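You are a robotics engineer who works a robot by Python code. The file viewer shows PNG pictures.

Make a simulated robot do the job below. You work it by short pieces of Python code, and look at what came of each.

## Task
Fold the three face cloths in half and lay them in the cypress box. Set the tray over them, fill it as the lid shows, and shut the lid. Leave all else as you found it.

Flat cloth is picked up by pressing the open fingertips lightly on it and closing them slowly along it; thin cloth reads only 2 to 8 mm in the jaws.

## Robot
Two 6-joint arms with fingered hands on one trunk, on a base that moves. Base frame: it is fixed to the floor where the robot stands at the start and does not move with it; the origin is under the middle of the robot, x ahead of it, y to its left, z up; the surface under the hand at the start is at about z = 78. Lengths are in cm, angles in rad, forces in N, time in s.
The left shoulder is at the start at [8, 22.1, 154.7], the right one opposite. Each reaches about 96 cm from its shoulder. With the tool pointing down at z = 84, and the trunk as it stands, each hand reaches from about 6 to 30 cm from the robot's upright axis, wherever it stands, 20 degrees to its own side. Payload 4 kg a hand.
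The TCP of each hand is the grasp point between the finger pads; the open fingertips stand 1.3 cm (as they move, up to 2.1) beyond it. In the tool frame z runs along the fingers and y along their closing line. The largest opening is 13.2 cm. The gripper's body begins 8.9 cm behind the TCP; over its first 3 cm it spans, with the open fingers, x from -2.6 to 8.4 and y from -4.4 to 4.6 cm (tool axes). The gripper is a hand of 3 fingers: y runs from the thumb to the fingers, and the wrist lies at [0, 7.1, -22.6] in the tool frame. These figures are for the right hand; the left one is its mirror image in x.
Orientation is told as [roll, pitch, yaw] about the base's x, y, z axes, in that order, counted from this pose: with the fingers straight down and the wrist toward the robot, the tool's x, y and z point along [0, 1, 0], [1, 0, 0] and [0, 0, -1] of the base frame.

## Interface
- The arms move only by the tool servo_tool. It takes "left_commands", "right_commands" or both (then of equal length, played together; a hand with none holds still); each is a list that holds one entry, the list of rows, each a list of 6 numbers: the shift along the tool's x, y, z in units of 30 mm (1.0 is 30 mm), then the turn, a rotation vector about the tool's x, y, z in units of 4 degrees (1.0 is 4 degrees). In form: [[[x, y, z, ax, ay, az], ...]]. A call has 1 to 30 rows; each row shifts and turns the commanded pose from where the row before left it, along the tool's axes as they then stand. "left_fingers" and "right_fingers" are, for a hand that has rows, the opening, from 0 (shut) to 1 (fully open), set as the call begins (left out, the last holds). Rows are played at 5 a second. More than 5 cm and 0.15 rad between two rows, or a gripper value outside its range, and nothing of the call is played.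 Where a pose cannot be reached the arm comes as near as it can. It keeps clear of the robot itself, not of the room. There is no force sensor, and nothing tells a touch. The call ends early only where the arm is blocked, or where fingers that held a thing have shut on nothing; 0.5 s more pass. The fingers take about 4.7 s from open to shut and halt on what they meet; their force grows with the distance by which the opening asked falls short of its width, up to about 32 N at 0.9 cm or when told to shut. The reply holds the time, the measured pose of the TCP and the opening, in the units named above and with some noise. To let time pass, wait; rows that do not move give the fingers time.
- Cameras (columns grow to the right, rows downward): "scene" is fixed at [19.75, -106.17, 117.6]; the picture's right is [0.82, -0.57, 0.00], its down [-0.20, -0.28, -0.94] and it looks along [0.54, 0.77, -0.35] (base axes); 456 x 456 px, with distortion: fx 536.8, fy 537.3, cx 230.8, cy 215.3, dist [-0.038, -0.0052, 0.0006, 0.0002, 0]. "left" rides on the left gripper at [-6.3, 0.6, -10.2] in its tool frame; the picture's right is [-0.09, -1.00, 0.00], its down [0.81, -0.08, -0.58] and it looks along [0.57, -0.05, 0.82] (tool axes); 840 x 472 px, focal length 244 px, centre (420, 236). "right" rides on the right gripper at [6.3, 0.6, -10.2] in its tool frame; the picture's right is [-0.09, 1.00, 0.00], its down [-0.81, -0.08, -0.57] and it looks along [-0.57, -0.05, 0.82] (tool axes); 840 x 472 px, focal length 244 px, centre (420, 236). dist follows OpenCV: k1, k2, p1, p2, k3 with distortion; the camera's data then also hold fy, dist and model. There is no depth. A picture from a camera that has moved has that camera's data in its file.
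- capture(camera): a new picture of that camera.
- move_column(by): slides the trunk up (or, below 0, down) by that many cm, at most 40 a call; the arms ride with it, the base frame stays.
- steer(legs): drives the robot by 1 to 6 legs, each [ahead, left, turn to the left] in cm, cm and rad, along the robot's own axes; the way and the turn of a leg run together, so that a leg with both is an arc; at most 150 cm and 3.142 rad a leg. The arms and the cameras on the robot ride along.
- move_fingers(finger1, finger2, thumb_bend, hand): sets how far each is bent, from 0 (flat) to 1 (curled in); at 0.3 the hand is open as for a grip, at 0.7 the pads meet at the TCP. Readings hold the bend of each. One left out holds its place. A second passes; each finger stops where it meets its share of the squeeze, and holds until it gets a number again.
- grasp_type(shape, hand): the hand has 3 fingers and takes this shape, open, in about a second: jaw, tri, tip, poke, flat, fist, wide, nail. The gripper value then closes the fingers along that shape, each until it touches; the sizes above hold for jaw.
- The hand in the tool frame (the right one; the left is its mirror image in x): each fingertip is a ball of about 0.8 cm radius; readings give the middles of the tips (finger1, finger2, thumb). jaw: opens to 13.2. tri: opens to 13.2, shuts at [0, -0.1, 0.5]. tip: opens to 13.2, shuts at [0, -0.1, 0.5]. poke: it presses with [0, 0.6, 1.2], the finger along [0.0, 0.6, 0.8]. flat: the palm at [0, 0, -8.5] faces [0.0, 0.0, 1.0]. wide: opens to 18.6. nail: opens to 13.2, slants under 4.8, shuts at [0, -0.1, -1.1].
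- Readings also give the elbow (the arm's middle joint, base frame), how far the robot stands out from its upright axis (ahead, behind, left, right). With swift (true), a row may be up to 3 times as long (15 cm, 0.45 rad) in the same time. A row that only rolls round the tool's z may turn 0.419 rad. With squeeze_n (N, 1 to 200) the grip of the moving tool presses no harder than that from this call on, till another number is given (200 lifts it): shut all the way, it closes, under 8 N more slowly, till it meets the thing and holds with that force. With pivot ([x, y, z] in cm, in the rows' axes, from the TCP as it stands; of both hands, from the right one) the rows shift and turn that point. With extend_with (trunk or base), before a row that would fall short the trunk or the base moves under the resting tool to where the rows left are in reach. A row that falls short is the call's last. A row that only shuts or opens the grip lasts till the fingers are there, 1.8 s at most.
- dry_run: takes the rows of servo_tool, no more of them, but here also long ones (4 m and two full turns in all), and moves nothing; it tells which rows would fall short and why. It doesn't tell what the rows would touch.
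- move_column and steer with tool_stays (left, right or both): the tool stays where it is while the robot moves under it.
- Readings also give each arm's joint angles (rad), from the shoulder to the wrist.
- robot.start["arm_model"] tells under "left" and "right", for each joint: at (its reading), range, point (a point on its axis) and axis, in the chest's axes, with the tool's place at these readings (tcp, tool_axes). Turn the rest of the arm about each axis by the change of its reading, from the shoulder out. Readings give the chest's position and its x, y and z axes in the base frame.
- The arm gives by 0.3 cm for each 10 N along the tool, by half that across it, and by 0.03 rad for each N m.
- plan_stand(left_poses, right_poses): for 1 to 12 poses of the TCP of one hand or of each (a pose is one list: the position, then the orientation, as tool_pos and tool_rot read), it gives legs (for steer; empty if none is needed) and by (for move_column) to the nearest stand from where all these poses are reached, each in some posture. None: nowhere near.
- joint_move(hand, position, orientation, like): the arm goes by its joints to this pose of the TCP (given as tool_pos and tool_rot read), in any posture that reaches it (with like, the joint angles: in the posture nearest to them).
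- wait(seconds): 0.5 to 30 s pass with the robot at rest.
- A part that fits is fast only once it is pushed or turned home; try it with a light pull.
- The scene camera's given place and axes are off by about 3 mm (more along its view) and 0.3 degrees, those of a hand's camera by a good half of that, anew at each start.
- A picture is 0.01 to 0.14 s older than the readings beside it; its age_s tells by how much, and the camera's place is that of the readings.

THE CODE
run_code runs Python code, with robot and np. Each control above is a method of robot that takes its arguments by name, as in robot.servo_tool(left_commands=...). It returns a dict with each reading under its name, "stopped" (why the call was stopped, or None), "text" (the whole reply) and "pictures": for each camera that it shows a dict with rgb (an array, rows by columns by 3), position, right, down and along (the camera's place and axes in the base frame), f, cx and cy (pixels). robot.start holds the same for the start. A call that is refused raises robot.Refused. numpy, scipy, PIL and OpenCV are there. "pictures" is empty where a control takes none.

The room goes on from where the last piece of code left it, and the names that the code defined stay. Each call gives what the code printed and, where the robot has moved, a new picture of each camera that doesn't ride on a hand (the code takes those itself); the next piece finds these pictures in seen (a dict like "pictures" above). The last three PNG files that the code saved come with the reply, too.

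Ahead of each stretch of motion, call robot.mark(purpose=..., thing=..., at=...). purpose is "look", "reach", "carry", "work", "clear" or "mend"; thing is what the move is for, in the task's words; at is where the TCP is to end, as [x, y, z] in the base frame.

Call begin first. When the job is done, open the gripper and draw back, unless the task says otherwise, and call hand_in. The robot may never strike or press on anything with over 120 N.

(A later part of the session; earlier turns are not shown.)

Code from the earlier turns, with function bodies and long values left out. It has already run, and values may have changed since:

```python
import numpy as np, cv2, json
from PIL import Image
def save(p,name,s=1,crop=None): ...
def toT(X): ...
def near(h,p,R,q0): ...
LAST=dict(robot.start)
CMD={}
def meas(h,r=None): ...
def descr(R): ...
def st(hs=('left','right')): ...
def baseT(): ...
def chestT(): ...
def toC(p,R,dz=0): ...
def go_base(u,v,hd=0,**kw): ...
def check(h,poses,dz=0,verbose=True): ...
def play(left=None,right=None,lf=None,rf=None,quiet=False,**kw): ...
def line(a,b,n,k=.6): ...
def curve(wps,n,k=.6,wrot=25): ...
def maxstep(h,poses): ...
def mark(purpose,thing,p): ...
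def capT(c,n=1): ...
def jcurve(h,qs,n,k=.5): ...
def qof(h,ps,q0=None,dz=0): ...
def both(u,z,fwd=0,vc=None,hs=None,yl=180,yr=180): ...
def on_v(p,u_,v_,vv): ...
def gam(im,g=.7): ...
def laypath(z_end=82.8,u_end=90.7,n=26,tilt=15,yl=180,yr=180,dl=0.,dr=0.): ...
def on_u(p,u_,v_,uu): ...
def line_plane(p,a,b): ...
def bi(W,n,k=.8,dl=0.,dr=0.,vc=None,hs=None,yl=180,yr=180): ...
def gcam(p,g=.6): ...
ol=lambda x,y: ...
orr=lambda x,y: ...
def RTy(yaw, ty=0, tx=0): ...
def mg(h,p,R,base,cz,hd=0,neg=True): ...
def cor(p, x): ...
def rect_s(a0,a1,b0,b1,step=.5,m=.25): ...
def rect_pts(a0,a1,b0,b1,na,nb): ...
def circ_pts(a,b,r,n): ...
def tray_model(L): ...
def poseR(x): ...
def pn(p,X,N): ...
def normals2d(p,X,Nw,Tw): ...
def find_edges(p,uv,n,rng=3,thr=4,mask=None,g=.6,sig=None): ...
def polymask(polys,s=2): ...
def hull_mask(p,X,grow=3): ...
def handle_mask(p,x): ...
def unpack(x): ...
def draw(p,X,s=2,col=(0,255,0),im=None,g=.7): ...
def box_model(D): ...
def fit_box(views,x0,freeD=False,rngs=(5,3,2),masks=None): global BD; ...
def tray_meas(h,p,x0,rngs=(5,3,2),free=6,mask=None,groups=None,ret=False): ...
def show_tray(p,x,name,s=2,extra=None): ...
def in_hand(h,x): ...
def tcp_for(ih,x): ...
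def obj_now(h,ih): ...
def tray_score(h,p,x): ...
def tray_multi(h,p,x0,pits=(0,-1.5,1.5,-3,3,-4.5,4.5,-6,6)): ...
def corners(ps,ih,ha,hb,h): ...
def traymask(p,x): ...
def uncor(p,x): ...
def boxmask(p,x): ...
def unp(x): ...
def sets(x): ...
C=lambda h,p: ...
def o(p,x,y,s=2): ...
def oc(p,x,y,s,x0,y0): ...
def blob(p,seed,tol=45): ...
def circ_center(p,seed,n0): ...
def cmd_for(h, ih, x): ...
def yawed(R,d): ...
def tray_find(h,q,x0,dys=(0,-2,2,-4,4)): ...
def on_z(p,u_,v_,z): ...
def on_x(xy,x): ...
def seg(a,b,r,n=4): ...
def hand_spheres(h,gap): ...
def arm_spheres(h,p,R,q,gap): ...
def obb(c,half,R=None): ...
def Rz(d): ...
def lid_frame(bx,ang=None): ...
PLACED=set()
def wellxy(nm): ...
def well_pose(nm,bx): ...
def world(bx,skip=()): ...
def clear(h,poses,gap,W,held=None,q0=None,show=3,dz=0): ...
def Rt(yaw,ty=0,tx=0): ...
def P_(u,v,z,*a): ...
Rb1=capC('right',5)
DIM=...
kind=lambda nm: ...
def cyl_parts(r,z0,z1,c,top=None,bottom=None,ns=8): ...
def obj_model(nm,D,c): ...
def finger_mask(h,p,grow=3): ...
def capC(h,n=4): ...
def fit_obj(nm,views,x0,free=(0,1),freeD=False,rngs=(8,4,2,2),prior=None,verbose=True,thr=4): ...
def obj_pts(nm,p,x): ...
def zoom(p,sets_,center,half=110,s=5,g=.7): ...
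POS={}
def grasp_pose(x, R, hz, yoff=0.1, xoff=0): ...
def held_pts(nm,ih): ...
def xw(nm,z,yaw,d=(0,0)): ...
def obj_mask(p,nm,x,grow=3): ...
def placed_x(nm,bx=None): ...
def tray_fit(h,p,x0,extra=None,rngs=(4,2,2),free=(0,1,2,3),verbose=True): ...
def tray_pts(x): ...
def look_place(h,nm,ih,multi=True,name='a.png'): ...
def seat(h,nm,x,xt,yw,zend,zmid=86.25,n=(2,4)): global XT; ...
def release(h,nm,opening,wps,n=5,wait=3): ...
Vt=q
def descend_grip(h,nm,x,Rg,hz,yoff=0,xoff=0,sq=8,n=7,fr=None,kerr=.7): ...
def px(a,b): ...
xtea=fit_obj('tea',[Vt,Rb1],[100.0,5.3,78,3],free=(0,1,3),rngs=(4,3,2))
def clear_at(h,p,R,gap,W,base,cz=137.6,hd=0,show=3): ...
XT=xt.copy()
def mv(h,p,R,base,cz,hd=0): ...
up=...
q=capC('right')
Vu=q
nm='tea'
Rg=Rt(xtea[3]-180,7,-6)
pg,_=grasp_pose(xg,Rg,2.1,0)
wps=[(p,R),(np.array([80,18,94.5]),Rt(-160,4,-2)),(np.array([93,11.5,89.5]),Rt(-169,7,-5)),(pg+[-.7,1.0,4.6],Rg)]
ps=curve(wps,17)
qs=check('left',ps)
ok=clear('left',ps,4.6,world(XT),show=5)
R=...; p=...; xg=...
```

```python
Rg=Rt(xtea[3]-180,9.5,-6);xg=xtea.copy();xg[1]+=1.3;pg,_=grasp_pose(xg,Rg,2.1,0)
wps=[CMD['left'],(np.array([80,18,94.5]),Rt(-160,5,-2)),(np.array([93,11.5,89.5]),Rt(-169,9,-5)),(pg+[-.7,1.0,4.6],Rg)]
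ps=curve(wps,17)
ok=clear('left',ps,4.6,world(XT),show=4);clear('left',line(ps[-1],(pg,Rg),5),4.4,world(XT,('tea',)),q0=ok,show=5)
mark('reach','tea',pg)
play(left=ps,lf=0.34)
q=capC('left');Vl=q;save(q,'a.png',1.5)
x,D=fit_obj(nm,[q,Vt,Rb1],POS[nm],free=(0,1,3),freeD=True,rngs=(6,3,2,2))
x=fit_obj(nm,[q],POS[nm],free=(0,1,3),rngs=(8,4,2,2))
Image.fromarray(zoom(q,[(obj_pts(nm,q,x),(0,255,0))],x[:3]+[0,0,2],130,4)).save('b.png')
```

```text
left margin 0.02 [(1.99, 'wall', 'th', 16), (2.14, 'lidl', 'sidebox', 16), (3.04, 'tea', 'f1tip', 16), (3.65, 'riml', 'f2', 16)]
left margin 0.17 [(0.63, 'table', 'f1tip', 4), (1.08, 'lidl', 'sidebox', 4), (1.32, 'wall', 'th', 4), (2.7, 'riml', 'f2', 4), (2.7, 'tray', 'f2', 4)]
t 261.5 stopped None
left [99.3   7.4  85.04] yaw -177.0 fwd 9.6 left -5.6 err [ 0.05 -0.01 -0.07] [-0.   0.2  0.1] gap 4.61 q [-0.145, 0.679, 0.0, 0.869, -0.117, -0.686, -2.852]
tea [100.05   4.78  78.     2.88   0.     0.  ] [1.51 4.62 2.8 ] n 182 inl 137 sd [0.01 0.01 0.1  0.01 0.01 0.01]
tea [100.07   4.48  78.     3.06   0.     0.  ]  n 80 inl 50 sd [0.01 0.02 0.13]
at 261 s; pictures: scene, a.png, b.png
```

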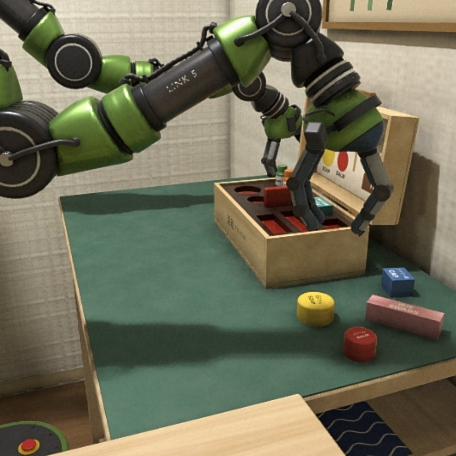

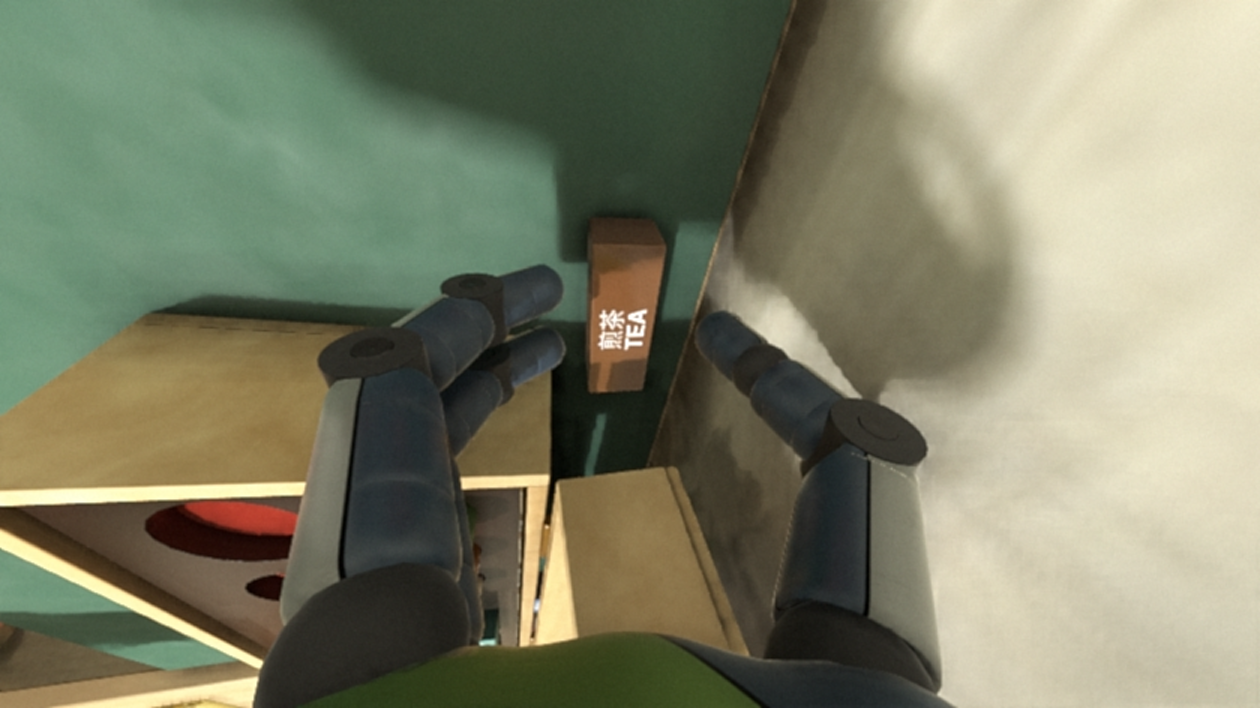

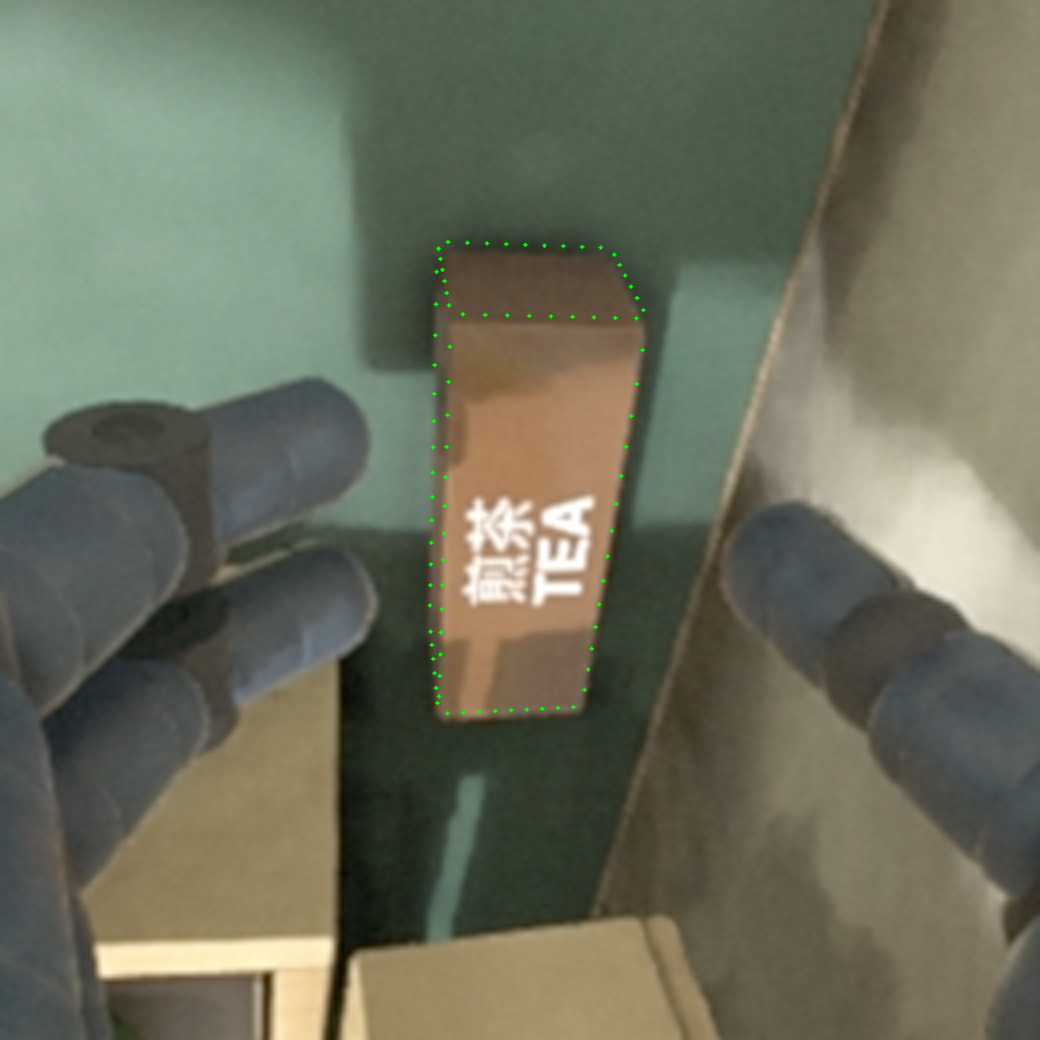

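```python
x,D=fit_obj(nm,[q],x+[0,-.25,0,0,0,0],free=(0,1,3),freeD=True,rngs=(5,3,2,2))
x=fit_obj(nm,[q],x,free=(0,1,3),rngs=(4,2,2))
Image.fromarray(zoom(q,[(obj_pts(nm,q,x),(0,255,0))],x[:3]+[0,0,2],130,4)).save('b.png')
# box corner check in this picture
Rb=Rz(XT[3]+90);cs=np.array([XT[:3]*[1,1,0]+Rb@[a,15.6,z] for a in (-8.8,0,8.8) for z in (78,86.63)])
H,Rl=lid_frame(XT);cs=np.vstack([cs,[H+Rl@[a,15.6,z] for a in (-.15,-3) for z in (0,5.4)]])
im=Image.fromarray(zoom(q,[(cs,(0,255,0))],[92,2,84],220,2));im.save('a.png')
for xo in (1.6,2.0):
    Rg=Rt(x[3]-180,9.5,-6);xg=x.copy();xg[1]+=xo;pg,_=grasp_pose(xg,Rg,2.1,0)
    clear('left',line(CMD['left'],(pg,Rg),5),4.6,world(XT,('tea',)),show=5)
```

```text
tea [100.1    4.27  78.     3.08   0.     0.  ] [1.51 4.35 2.74] n 86 inl 81 sd [0.01 0.03 0.11 0.01 0.02 0.03]
tea [100.08   4.32  78.     3.     0.     0.  ]  n 87 inl 80 sd [0.01 0.01 0.11]
left margin 0.17 [(0.62, 'table', 'f1tip', 4), (0.63, 'lidl', 'sidebox', 4), (1.23, 'wall', 'th', 4), (2.24, 'riml', 'f2', 4), (2.24, 'tray', 'f2', 4)]
left margin 0.16 [(0.62, 'table', 'f1tip', 4), (1.03, 'lidl', 'sidebox', 4), (1.23, 'wall', 'th', 4), (2.64, 'riml', 'f2', 4), (2.64, 'tray', 'f2', 4)]
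at 261 s; pictures: b.png, a.png
```

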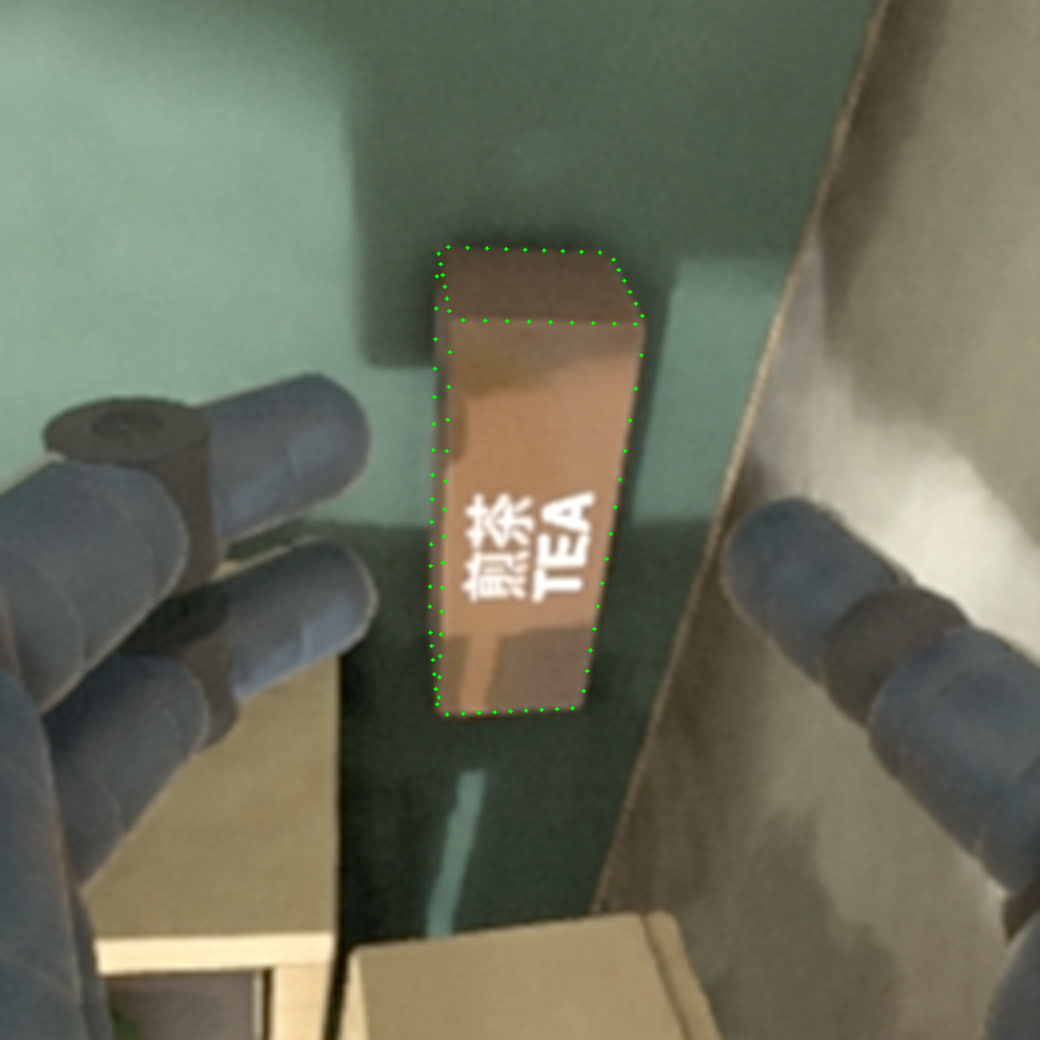

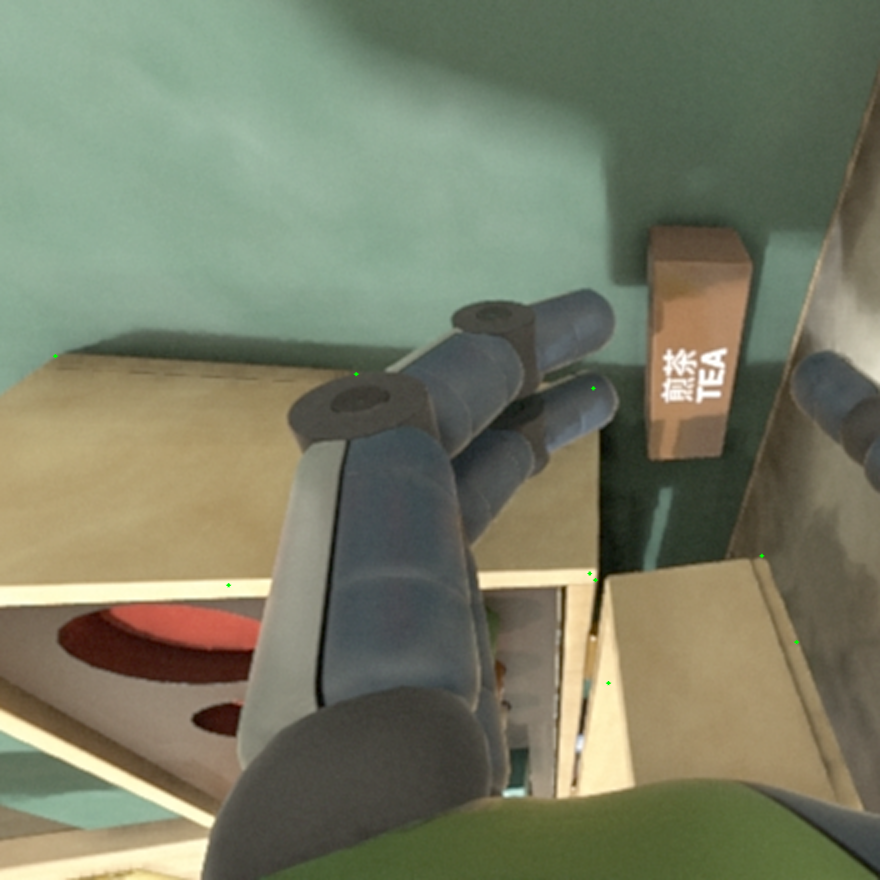

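```python
POS[nm]=x;Rg=Rt(x[3]-180,9.5,-7)
xo=1.8;xg=x.copy();xg[:2]+=xo*np.array([-np.sin(np.radians(x[3])),np.cos(np.radians(x[3]))])
pg,_=grasp_pose(xg,Rg,2.12,-0.05);e=meas('left')[0]-CMD['left'][0];pg=pg-np.array([e[0],e[1],0])*.7
ps=curve([CMD['left'],(pg+[-.05,0.3,2.3],Rg),(pg,Rg)],7)
clear('left',ps,4.6,world(XT,('tea',)),show=4)
play(left=ps)
play(left=[ps[-1]]*4,lf=0,squeeze_n=8)
q=capC('left')
x=fit_obj(nm,[q],x,free=(0,1,2,3,4,5),prior=[.5,.5,.06,3,4,4],rngs=(6,3,2,2))
Image.fromarray(zoom(q,[(obj_pts(nm,q,x),(0,255,0))],x[:3]+[0,1,2],140,4)).save('b.png')
```

```text
left margin 0.16 [(0.61, 'table', 'f1tip', 6), (1.05, 'lidl', 'sidebox', 6), (1.41, 'wall', 'th', 5), (2.46, 'riml', 'f2', 6)]
t 263.8 stopped None
left [99.92  6.24 80.42] yaw -176.9 fwd 9.9 left -6.2 err [ 0.08  0.06 -0.1 ] [0.4 0.  0.2] gap 4.61 q [-0.161, 0.778, 0.0, 0.546, -0.178, -0.461, -2.766]
t 265.8 stopped None
left [99.83  6.25 80.51] yaw -176.9 fwd 9.9 left -6.2 err [-0.    0.08 -0.01] [0.4 0.  0.2] gap 2.76 q [-0.159, 0.77, 0.0, 0.565, -0.175, -0.471, -2.77]
tea [100.13   4.29  78.08   2.88  -0.55  -2.66]  n 72 inl 60 sd [0.01 0.02 0.02 0.12 0.16 0.37]
at 266 s; pictures: scene, b.png
```

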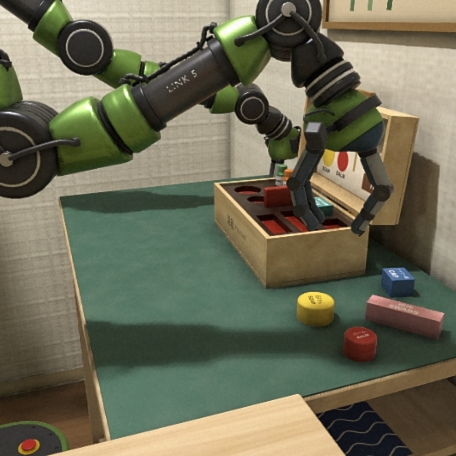

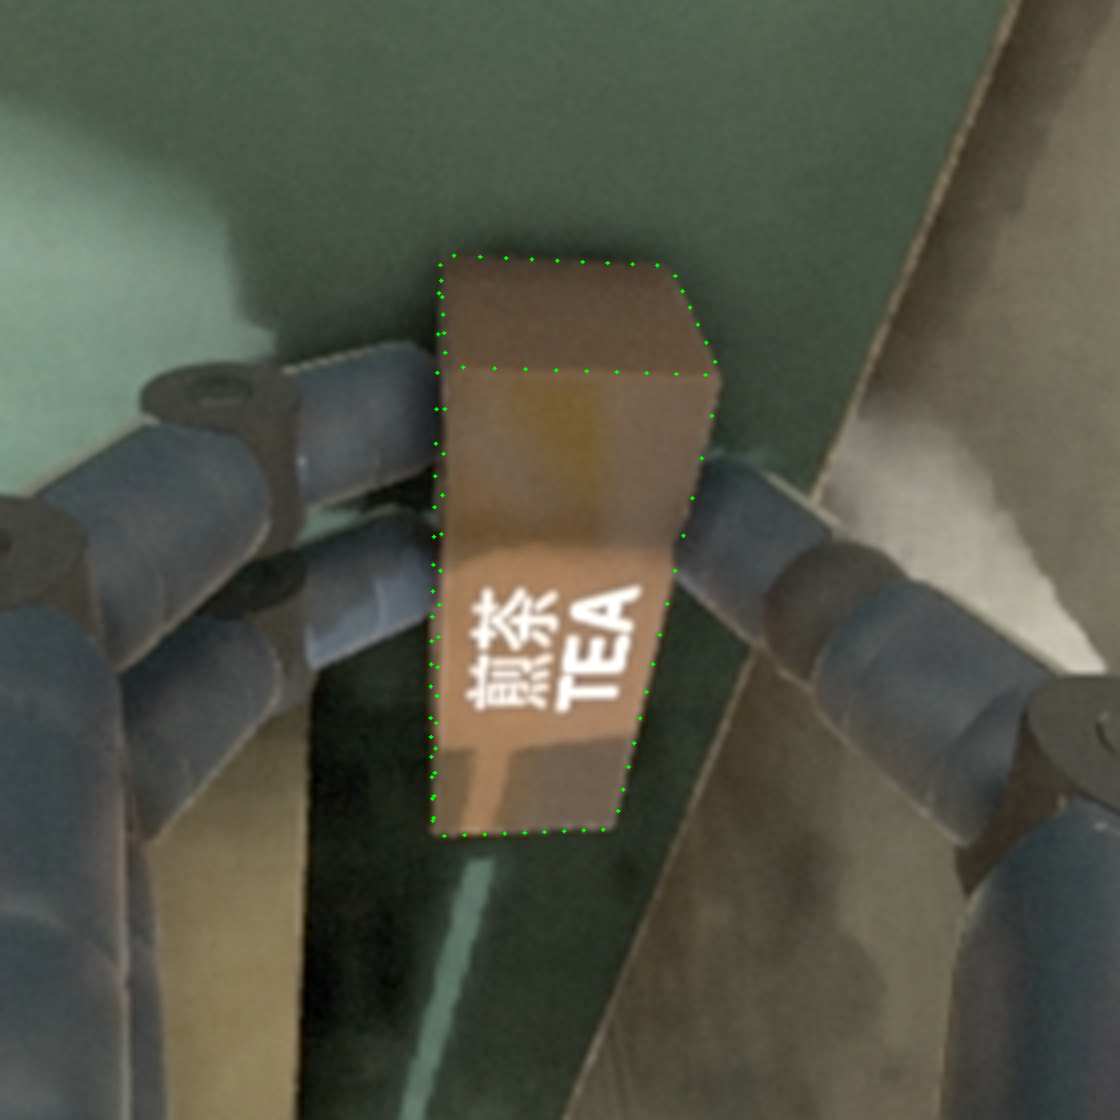

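```python
IH=in_hand('left',x);yw=XT[3]+90
pe,Re=tcp_for(IH,xw(nm,86.6,yw));print(pe,descr(Re))
p,R=CMD['left']
wps=[(p,R),(p+[-.1,0.8,1.5],R),(p+[-1.,3.6,4.],Rt(-173,9.5,-6)),(p+[-7,4.6,10.5],Rt(-168,9,-5)),(np.array([83,4,94.]),Rt(-168,8,-5)),(np.array([80.8,-10,94.]),Rt(-178,7,-6)),(pe+[-.1,.4,2.4],Re),(pe,Re)]
ps=curve(wps,26)
print(maxstep('left',ps));qs=check('left',ps);print(qs[:,6].round(2))
ok=clear('left',ps[1:],2.8,world(XT,(nm,)),held=held_pts(nm,IH),show=8)
for z in (85.5,85.3,85.1):
    clear('left',[tcp_for(IH,xw(nm,z,yw))],3.5,world(XT,(nm,)),q0=ok)
print(toT(np.array(LAST['right_elbow'])) if 0 else '', CMD['right'][0])
```

```text
[ 81.60917633 -19.54358486  89.05394081] yaw 176.9 fwd 6.5 left -6.4
(np.float64(3.02), np.float64(0.033))
left n 26 min margin 0.19 max step 0.13 end q [-0.67  0.52  0.    1.27 -0.42 -1.06 -2.42]
[-2.8  -2.81 -2.8  -2.78 -2.77 -2.76 -2.75 -2.73 -2.73 -2.72 -2.69 -2.66 -2.62 -2.61 -2.6  -2.58 -2.57 -2.55 -2.54 -2.52 -2.49 -2.47 -2.46 -2.45 -2.44 -2.42]
left margin 0.19 [(0.57, 'tray', 'HELD', 24), (1.04, 'rimf', 'f1tip', 24), (1.33, 'handle', 'HELD', 20), (1.81, 'table', 'HELD', 0), (2.02, 'wall', 'th', 0), (2.09, 'lidl', 'sidebox', 0), (2.09, 'rimb', 'HELD', 0), (2.09, 'riml', 'HELD', 0)]
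left margin 0.60 [(-0.05, 'rimf', 'f1tip', 0), (0.23, 'tray', 'f1tip', 0), (3.18, 'salt', 'th', 0)]
left margin 0.60 [(-0.14, 'rimf', 'f1tip', 0), (0.03, 'tray', 'f1tip', 0), (3.09, 'salt', 'th', 0)]
left margin 0.60 [(-0.33, 'rimf', 'f1tip', 0), (-0.17, 'tray', 'f1tip', 0), (3.02, 'salt', 'th', 0)]
 [ 79.41567521 -44.53269732  94.99      ]
at 266 s; pictures: none, as the robot has not moved
```

```python
wps[4]=(wps[4][0]+[0,0,.6],wps[4][1]);wps[5]=(np.array([80.8,-11.5,94.4]),wps[5][1])
ps=curve(wps,26)
ok=clear('left',ps[1:],2.8,world(XT,(nm,)),held=held_pts(nm,IH),show=4)
mark('carry','tea',tcp_for(IH,xw(nm,85.4,yw))[0])
play(left=ps)
q=capC('left');XT=tray_find('left',q,XT);XT[4:]=0
q,x,xt=look_place('left',nm,IH)
```

```text
left margin 0.19 [(0.57, 'tray', 'HELD', 24), (1.04, 'rimf', 'f1tip', 24), (1.41, 'handle', 'HELD', 20), (1.82, 'table', 'HELD', 0)]
t 272.3 stopped None
left [ 81.62 -19.55  88.99] yaw 176.9 fwd 6.5 left -6.5 err [ 0.01 -0.   -0.06] [-0.1  0.  -0. ] gap 2.76 q [-0.67, 0.506, 0.0, 1.29, -0.419, -1.077, -2.426]
tray [ 86.98 -13.76  85.99 -93.13   0.78   0.06] score 96
tea [ 81.6  -21.44  86.57  -2.87   0.22  -1.13]  n 73 inl 57 sd [0.01 0.02 0.02 0.1  0.16 0.33]
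tray [ 86.96 -13.73  86.03 -93.14] n 47 inl 41
predicted [ 81.6  -21.5   86.54  -3.31  -0.1    0.03] | off well [-0.11  0.12] height 0.55 dyaw 0.26
at 272 s; pictures: scene, a.png
```

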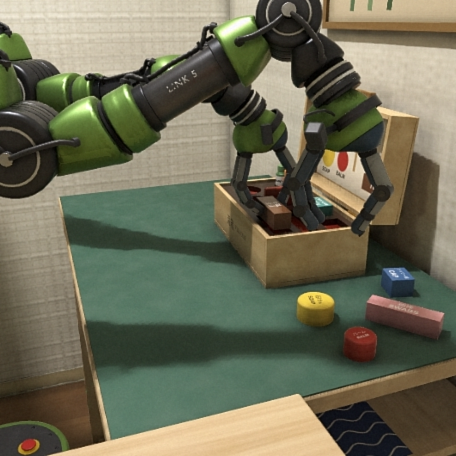

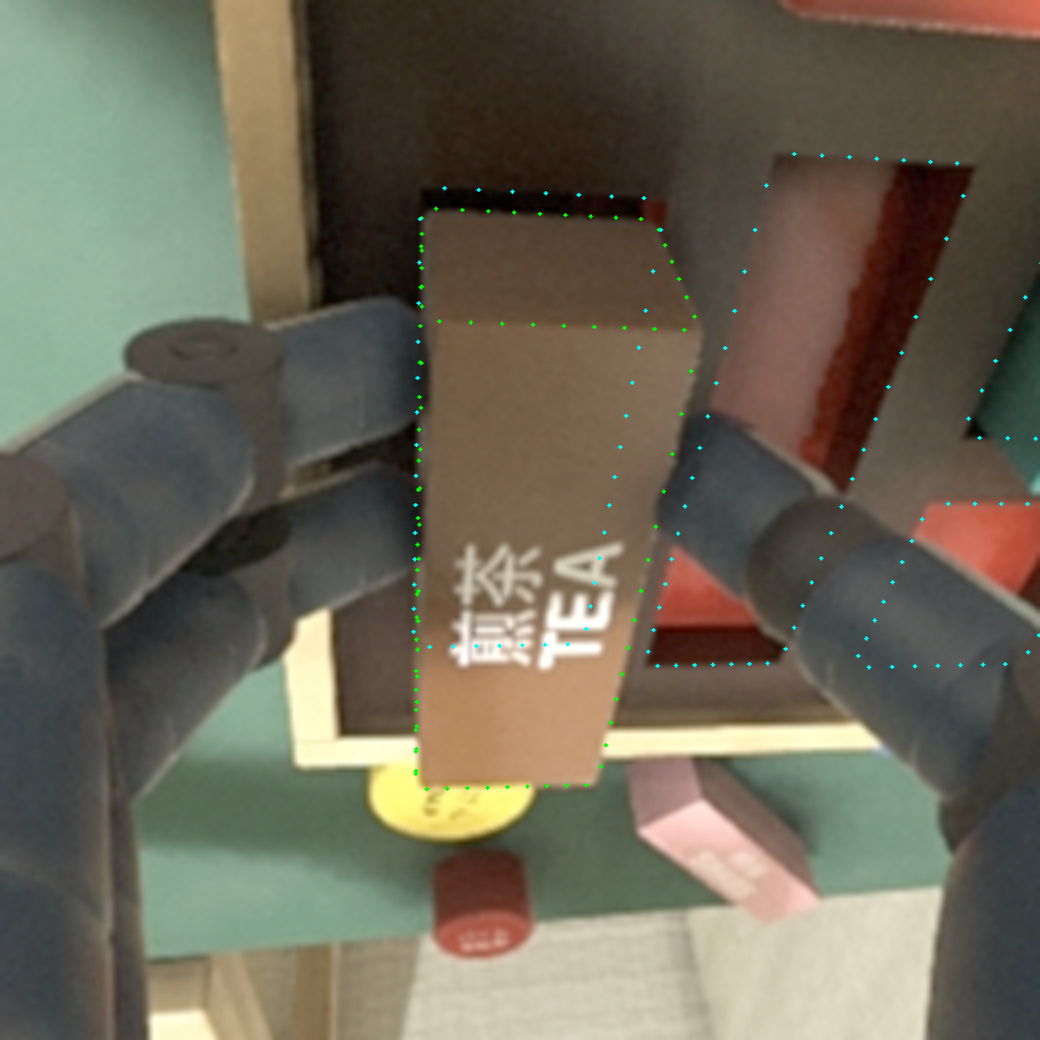

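```python
IH=in_hand('left',x);XT=xt.copy()
tg=cmd_for('left',IH,xw(nm,86.22,xt[3]+90));print(tg[0]-CMD['left'][0],descr(tg[1]))
play(left=line(CMD['left'],tg,3))
q,x,xt=look_place('left',nm,IH)
```

```text
[ 0.16823147 -0.11050914 -0.36035203] yaw 176.6 fwd 5.3 left -6.6
t 273.5 stopped None
left [ 81.84 -19.58  88.59] yaw 176.5 fwd 5.4 left -6.4 err [ 0.06  0.07 -0.1 ] [ 0.2 -0.1 -0.1] gap 2.76 q [-0.665, 0.52, 0.0, 1.26, -0.401, -1.072, -2.436]
tea [ 81.77 -21.47  86.16  -3.34   0.27   0.13]  n 73 inl 58 sd [0.01 0.02 0.02 0.11 0.16 0.34]
tray [ 86.96 -13.71  86.03 -93.23] n 42 inl 33
predicted [ 81.77 -21.47  86.17  -3.21   0.28  -0.1 ] | off well [0.07 0.06] height 0.13 dyaw -0.11
at 274 s; pictures: scene, a.png
```

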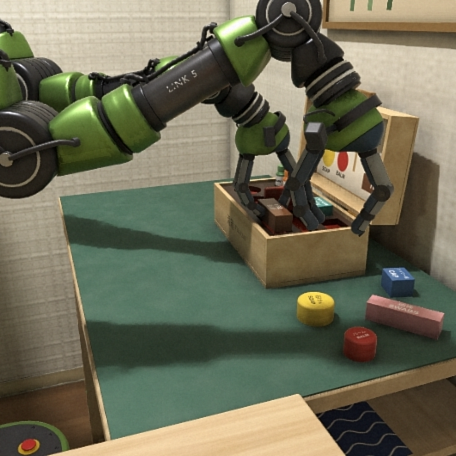

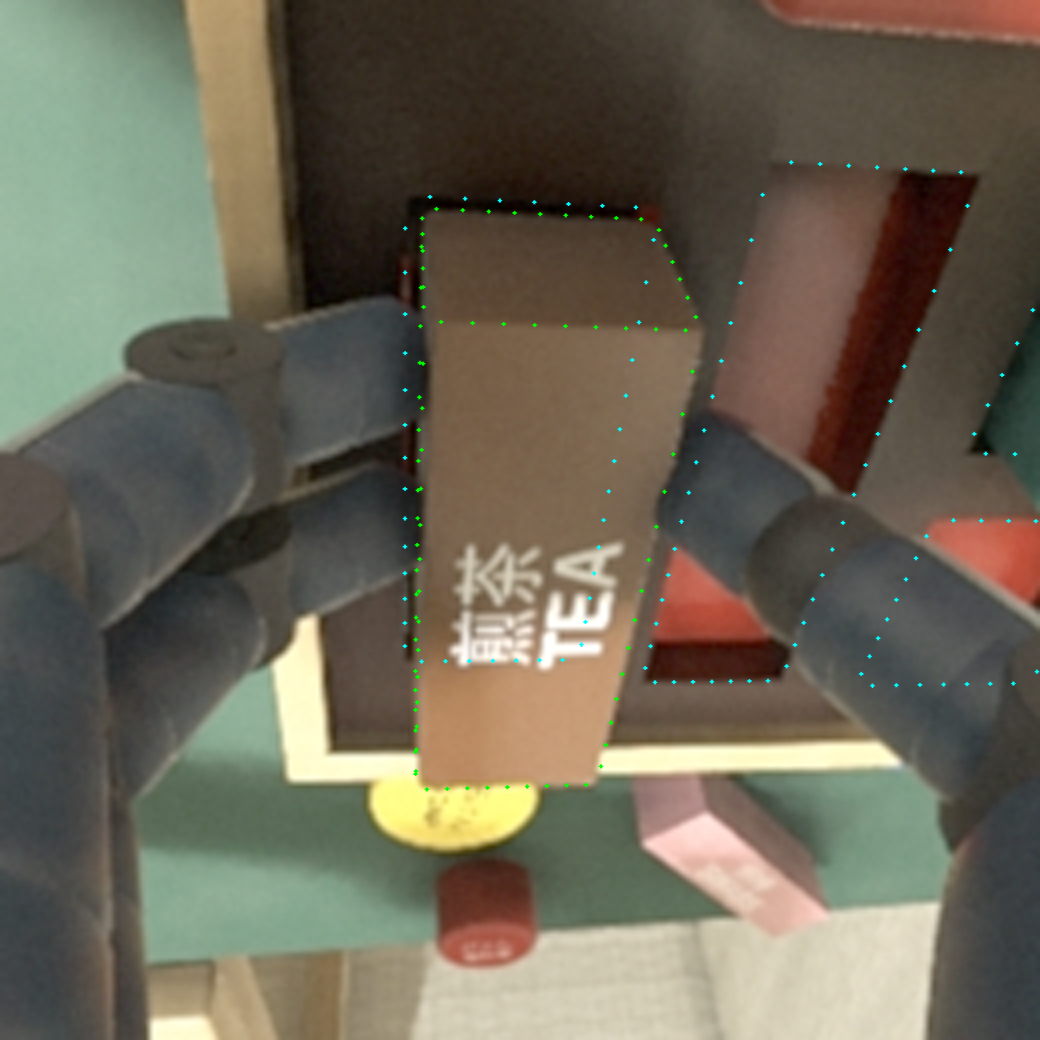

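```python
IH=in_hand('left',x);XT=xt.copy();p,R=CMD['left']
ps=[(p+np.array([-.05,-.04,-.03]),R)]+line((p+np.array([-.05,-.04,-.03]),R),(p+np.array([-.05,-.04,-.6]),R),3)
play(left=ps)
q,x,xt=look_place('left',nm,IH)
```

```text
t 274.7 stopped None
left [ 81.82 -19.66  88.03] yaw 176.6 fwd 5.5 left -6.4 err [ 0.09  0.04 -0.06] [ 0.2 -0.2 -0. ] gap 2.83 q [-0.667, 0.52, 0.0, 1.244, -0.408, -1.058, -2.426]
tea [ 81.79 -21.61  85.49  -3.67   1.11   2.26]  n 72 inl 60 sd [0.01 0.02 0.02 0.12 0.17 0.31]
tray [ 86.96 -13.73  86.   -93.24] n 39 inl 32
predicted [ 81.75 -21.55  85.6   -3.28   0.33   0.01] | off well [ 0.08 -0.06] height -0.51 dyaw -0.42
at 275 s; pictures: scene, a.png
```

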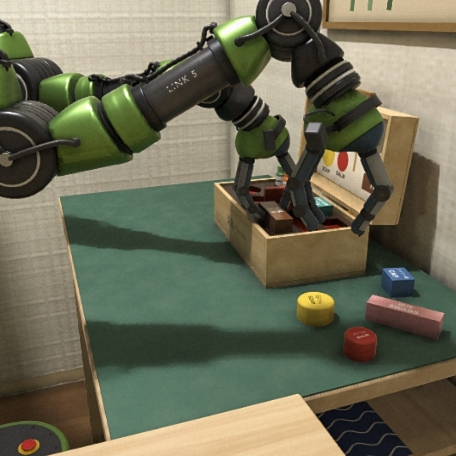

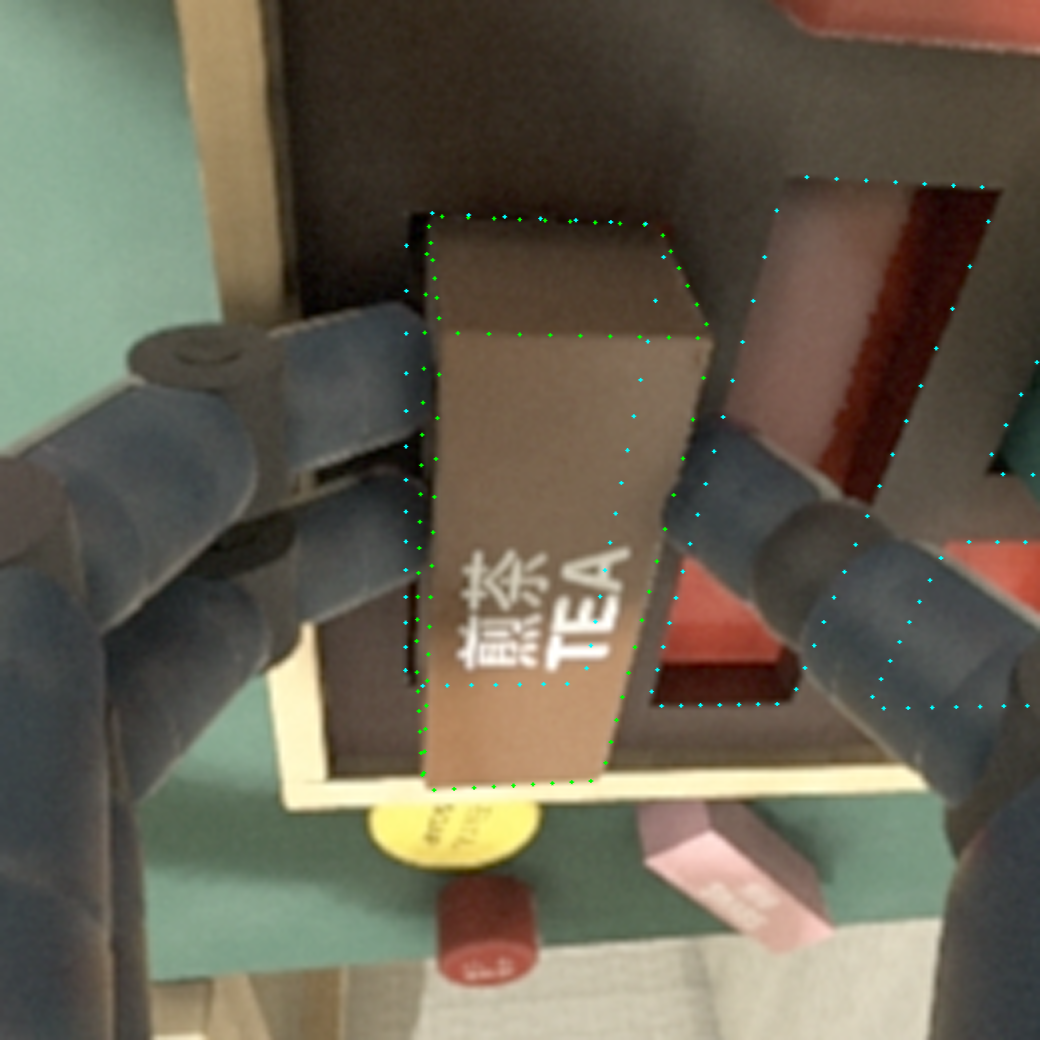

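```python
PLACED.add('tea');p,R=CMD['left']
mark('clear','tea',[68,22,97])
a=(p+np.array([.25,0,.2]),R)
ps=line((p,R),a,3,.3)+[a]+line(a,(p+np.array([.3,.1,3.2]),R),4)
play(left=ps,lf=0.28)
q=capC('left');xt=tray_fit('left',q,XT)
x=fit_obj(nm,[q],placed_x(nm,xt),free=(0,1,2,3,4,5),prior=[.3,.3,.5,3,4,4],rngs=(6,3,2,2))
Image.fromarray(zoom(q,[(obj_pts(nm,q,x),(0,255,0))],x[:3]+[0,1,2],140,4)).save('b.png')
```

```text
t 277.5 stopped None
left [ 82.1  -19.55  91.23] yaw 176.6 fwd 5.4 left -6.4 err [ 0.07  0.04 -0.06] [ 0.2 -0.1 -0. ] gap 3.74 q [-0.661, 0.536, 0.0, 1.311, -0.387, -1.133, -2.468]
tray [ 86.98 -13.72  86.01 -93.23] n 45 inl 40
tea [ 81.85 -21.45  84.86  -3.24  -0.26   0.51]  n 77 inl 63 sd [0.01 0.03 0.04 0.12 0.25 0.36]
at 278 s; pictures: scene, b.png
```

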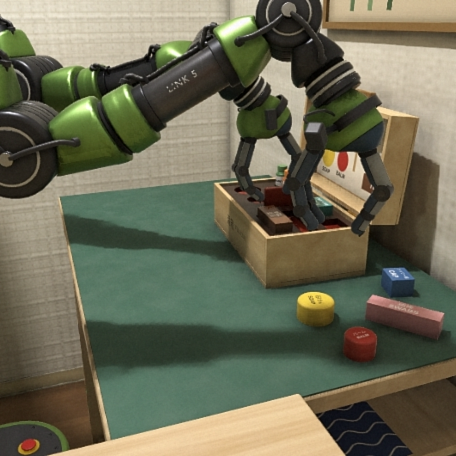

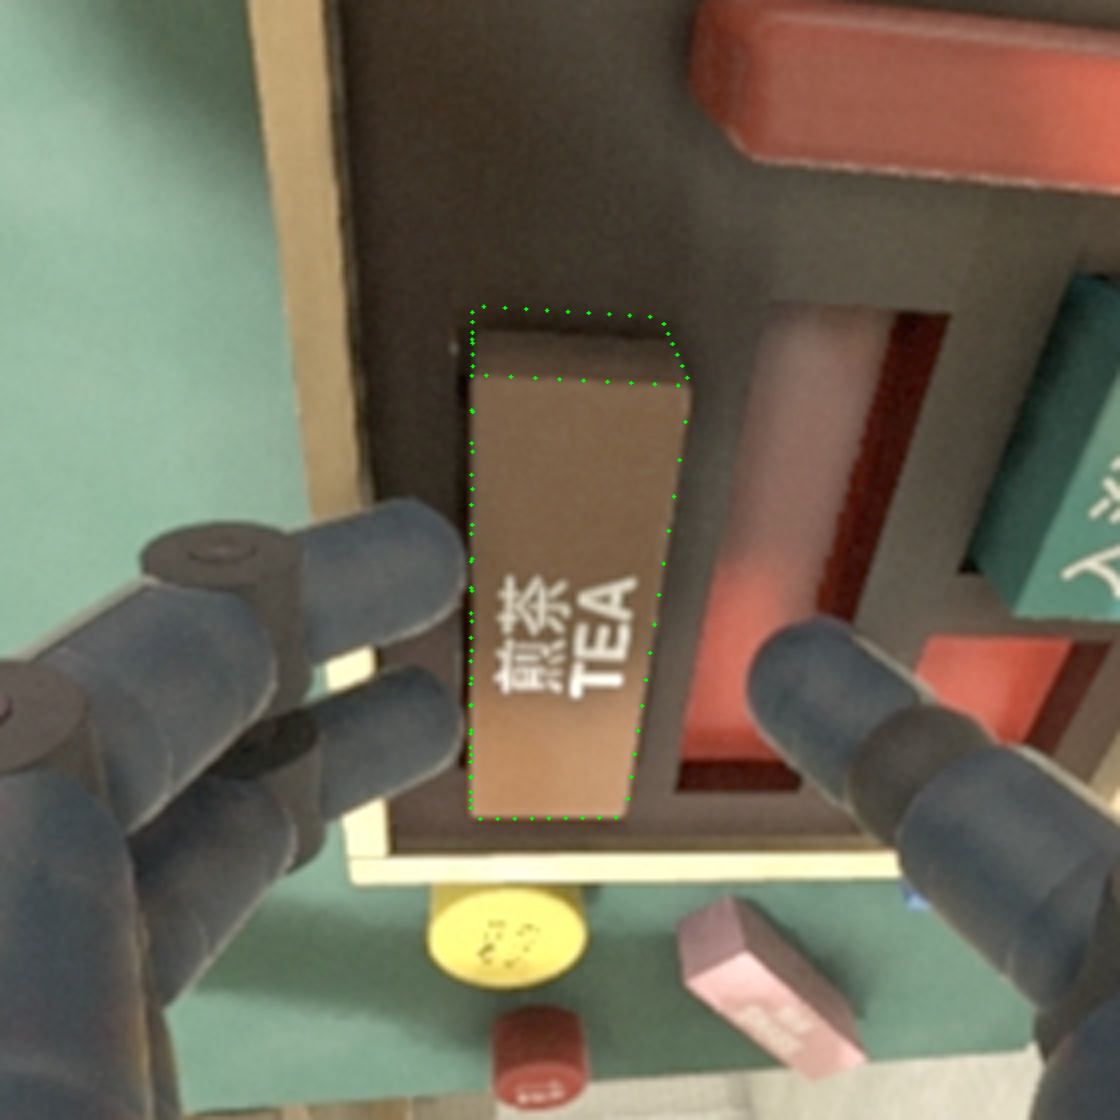

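```python
XT=xt.copy();XT[2]=86.03
B=baseT()[:2]
for k,g in (('soap',4.7),('balm',3.5)):
    for yw_ in (150,160,168,176):
        for ty in (0,4):
            R=Rt(yw_,ty,0);p,_=grasp_pose(placed_x(k)+[0,0,.4,0,0,0],R,1.95,0.05);print(k,yw_,ty,clear_at('right',p,R,g+.8,world(XT,(k,)),B,show=4))
    PLACED.add(k)
PLACED.discard('soap');PLACED.discard('balm')
q=capC('right');Vv=q;save(q,'a.png',1.5)
for k in ('soap','balm'):
    x_,D=fit_obj(k,[Vv,Vu,Vt],POS[k],freeD=True,rngs=(5,3,2))
    x_=fit_obj(k,[Vv],POS[k],rngs=(5,3,2))
```

```text
soap 150 0  0.63/5 [(0.24, 'tray', 'thtip'), (0.41, 'riml', 'f2tip'), (0.61, 'rimf', 'f1tip'), (0.71, 'rinse', 'th')]
soap 150 4  0.65/5 [(0.06, 'tray', 'f1tip'), (0.34, 'riml', 'f2tip'), (0.41, 'rimf', 'f1tip'), (0.96, 'rinse', 'th')]
soap 160 0  0.71/6 [(0.24, 'tray', 'thtip'), (0.47, 'rinse', 'th'), (0.58, 'rimf', 'f1tip'), (0.77, 'shampoo', 'th')]
soap 160 4  0.74/6 [(0.06, 'tray', 'f1tip'), (0.36, 'rimf', 'f1tip'), (0.75, 'rinse', 'th'), (0.82, 'riml', 'f2tip')]
soap 168 0  0.56/6 [(0.24, 'tray', 'thtip'), (0.28, 'shampoo', 'th'), (0.61, 'rimf', 'f1tip'), (0.74, 'rinse', 'th')]
soap 168 4  0.59/6 [(0.06, 'tray', 'f1tip'), (0.39, 'rimf', 'f1tip'), (0.55, 'shampoo', 'th'), (0.97, 'rinse', 'th')]
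soap 176 0  0.41/6 [(0.16, 'shampoo', 'th'), (0.24, 'tray', 'thtip'), (0.69, 'rimf', 'f1tip'), (1.29, 'rinse', 'th')]
soap 176 4  0.44/6 [(0.06, 'tray', 'f1tip'), (0.46, 'shampoo', 'th'), (0.49, 'rimf', 'f1tip'), (1.45, 'rinse', 'th')]
balm 150 0  0.64/5 [(0.24, 'tray', 'thtip'), (0.59, 'soap', 'f2tip'), (0.95, 'rimf', 'f1tip'), (0.97, 'lotion', 'th')]
balm 150 4  0.66/5 [(0.1, 'tray', 'f1tip'), (0.54, 'soap', 'f2'), (0.79, 'rimf', 'f1'), (1.2, 'lotion', 'th')]
balm 160 0  0.59/6 [(0.24, 'tray', 'thtip'), (0.65, 'lotion', 'th'), (0.93, 'rimf', 'f1tip'), (1.15, 'soap', 'f2tip')]
balm 160 4  0.62/6 [(0.1, 'tray', 'f1tip'), (0.76, 'rimf', 'f1'), (0.9, 'lotion', 'th'), (1.15, 'soap', 'f2tip')]
balm 168 0  0.45/6 [(0.24, 'tray', 'thtip'), (0.5, 'lotion', 'th'), (0.98, 'rimf', 'f1tip'), (1.58, 'soap', 'f2tip')]
balm 168 4  0.47/6 [(0.1, 'tray', 'f1tip'), (0.76, 'lotion', 'th'), (0.78, 'rimf', 'f1'), (1.58, 'soap', 'f2tip')]
balm 176 0  0.29/6 [(0.24, 'tray', 'thtip'), (0.45, 'lotion', 'th'), (1.08, 'rimf', 'f1tip'), (1.45, 'rinse', 'th')]
balm 176 4  0.32/6 [(0.1, 'tray', 'f1tip'), (0.71, 'lotion', 'th'), (0.85, 'rimf', 'f1'), (1.6, 'rinse', 'th')]
soap [ 80.53 -38.87  78.     0.     0.     0.  ] [2.58 2.74] n 120 inl 93 sd [0.01 0.01 0.01 0.02]
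soap [ 80.6  -38.88  78.     0.     0.     0.  ]  n 34 inl 34 sd [0.01 0.02]
balm [ 81.53 -48.75  78.     0.     0.     0.  ] [1.99 2.76] n 125 inl 76 sd [0.01 0.01 0.01 0.02]
balm [ 81.6  -48.73  78.     0.     0.     0.  ]  n 48 inl 48 sd [0.01 0.01]
at 278 s; pictures: a.png
```

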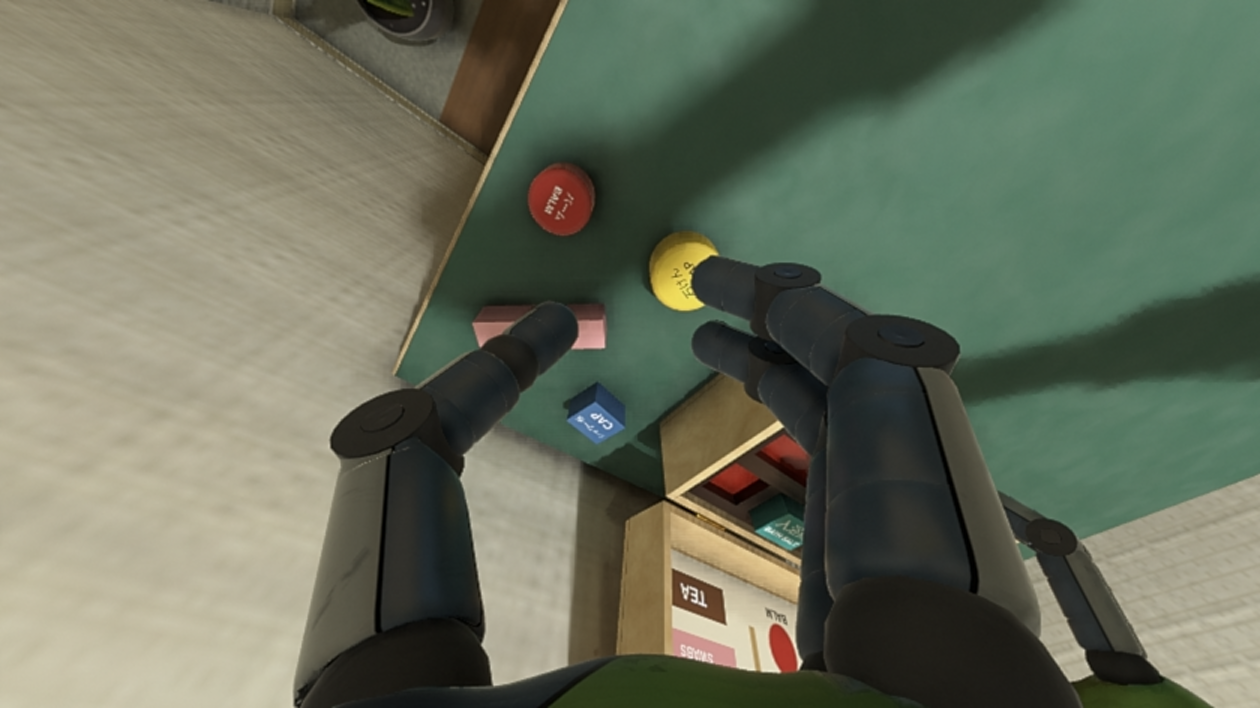

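```python
nm='soap';POS['soap'][:2]=[80.58,-38.88];POS['balm'][:2]=[81.58,-48.74]
DIM['soap']=np.array([2.6,2.74]);DIM['balm']=np.array([2.0,2.74])
Rg=Rt(136,1,0);pg,_=grasp_pose(POS[nm],Rg,2.0,0.1)
pr=curve([CMD['right'],(pg+[-.3,-1.5,9],Rg),(pg+[0,0,4.2],Rg)],17)
p,R=CMD['left']
pl=curve([(p,R),(p+[-2.5,3,2.6],Rt(-179,4,-4)),(np.array([73,2,96.5]),Rt(-162,1,0)),(np.array([68,22,97.]),Rt(-145,0,0))],17)
print(maxstep('left',pl));clear('left',pl,3.7,world(XT));ok=clear('right',pr,6.3,world(XT));clear('right',[(pg,Rg)],6.3,world(XT,(nm,)),q0=ok)
mark('reach','soap',pg)
play(left=pl,right=pr,rf=0.48)
q=capC('right')
x,D=fit_obj(nm,[q],POS[nm],freeD=True,rngs=(6,3,2,2))
x=fit_obj(nm,[q],POS[nm],rngs=(6,3,2,2))
Image.fromarray(zoom(q,[(obj_pts(nm,q,x),(0,255,0))],x[:3]+[0,0,2],110,4)).save('b.png')
```

```text
(np.float64(3.58), np.float64(0.054))
left margin 0.33 [(3.21, 'tea', 'f1tip', 0), (3.9, 'rimf', 'f1tip', 0), (3.95, 'handle', 'thtip', 2)]
right margin 0.35 [(2.57, 'soap', 'f1tip', 16), (3.9, 'swabs', 'thtip', 16), (4.68, 'rimf', 'f2', 16)]
right margin 0.54 [(1.08, 'table', 'f1tip', 0), (1.86, 'swabs', 'th', 0), (3.72, 'balm', 'th', 0)]
t 282.0 stopped None
left [68.02 22.08 96.99] yaw -145.1 fwd 0.0 left 0.2 err [ 0.02  0.08 -0.01] [ 0.2 -0.  -0.1] gap 3.74 q [-0.005, 0.037, 0.0, 2.241, -0.384, -1.669, -2.683]
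right [ 80.67 -38.99  84.65] yaw 135.8 fwd 0.6 left -0.6 err [ 0.02 -0.04  0.03] [ 0.1  0.1 -0.2] gap 6.31 q [0.164, 0.269, 0.0, 1.552, -0.403, -1.229, -2.519]
soap [ 80.62 -38.84  78.     0.     0.     0.  ] [2.64 2.55] n 48 inl 48 sd [0.02 0.02 0.02 0.07]
soap [ 80.57 -38.89  78.     0.     0.     0.  ]  n 48 inl 47 sd [0.01 0.01]
at 282 s; pictures: scene, b.png
```

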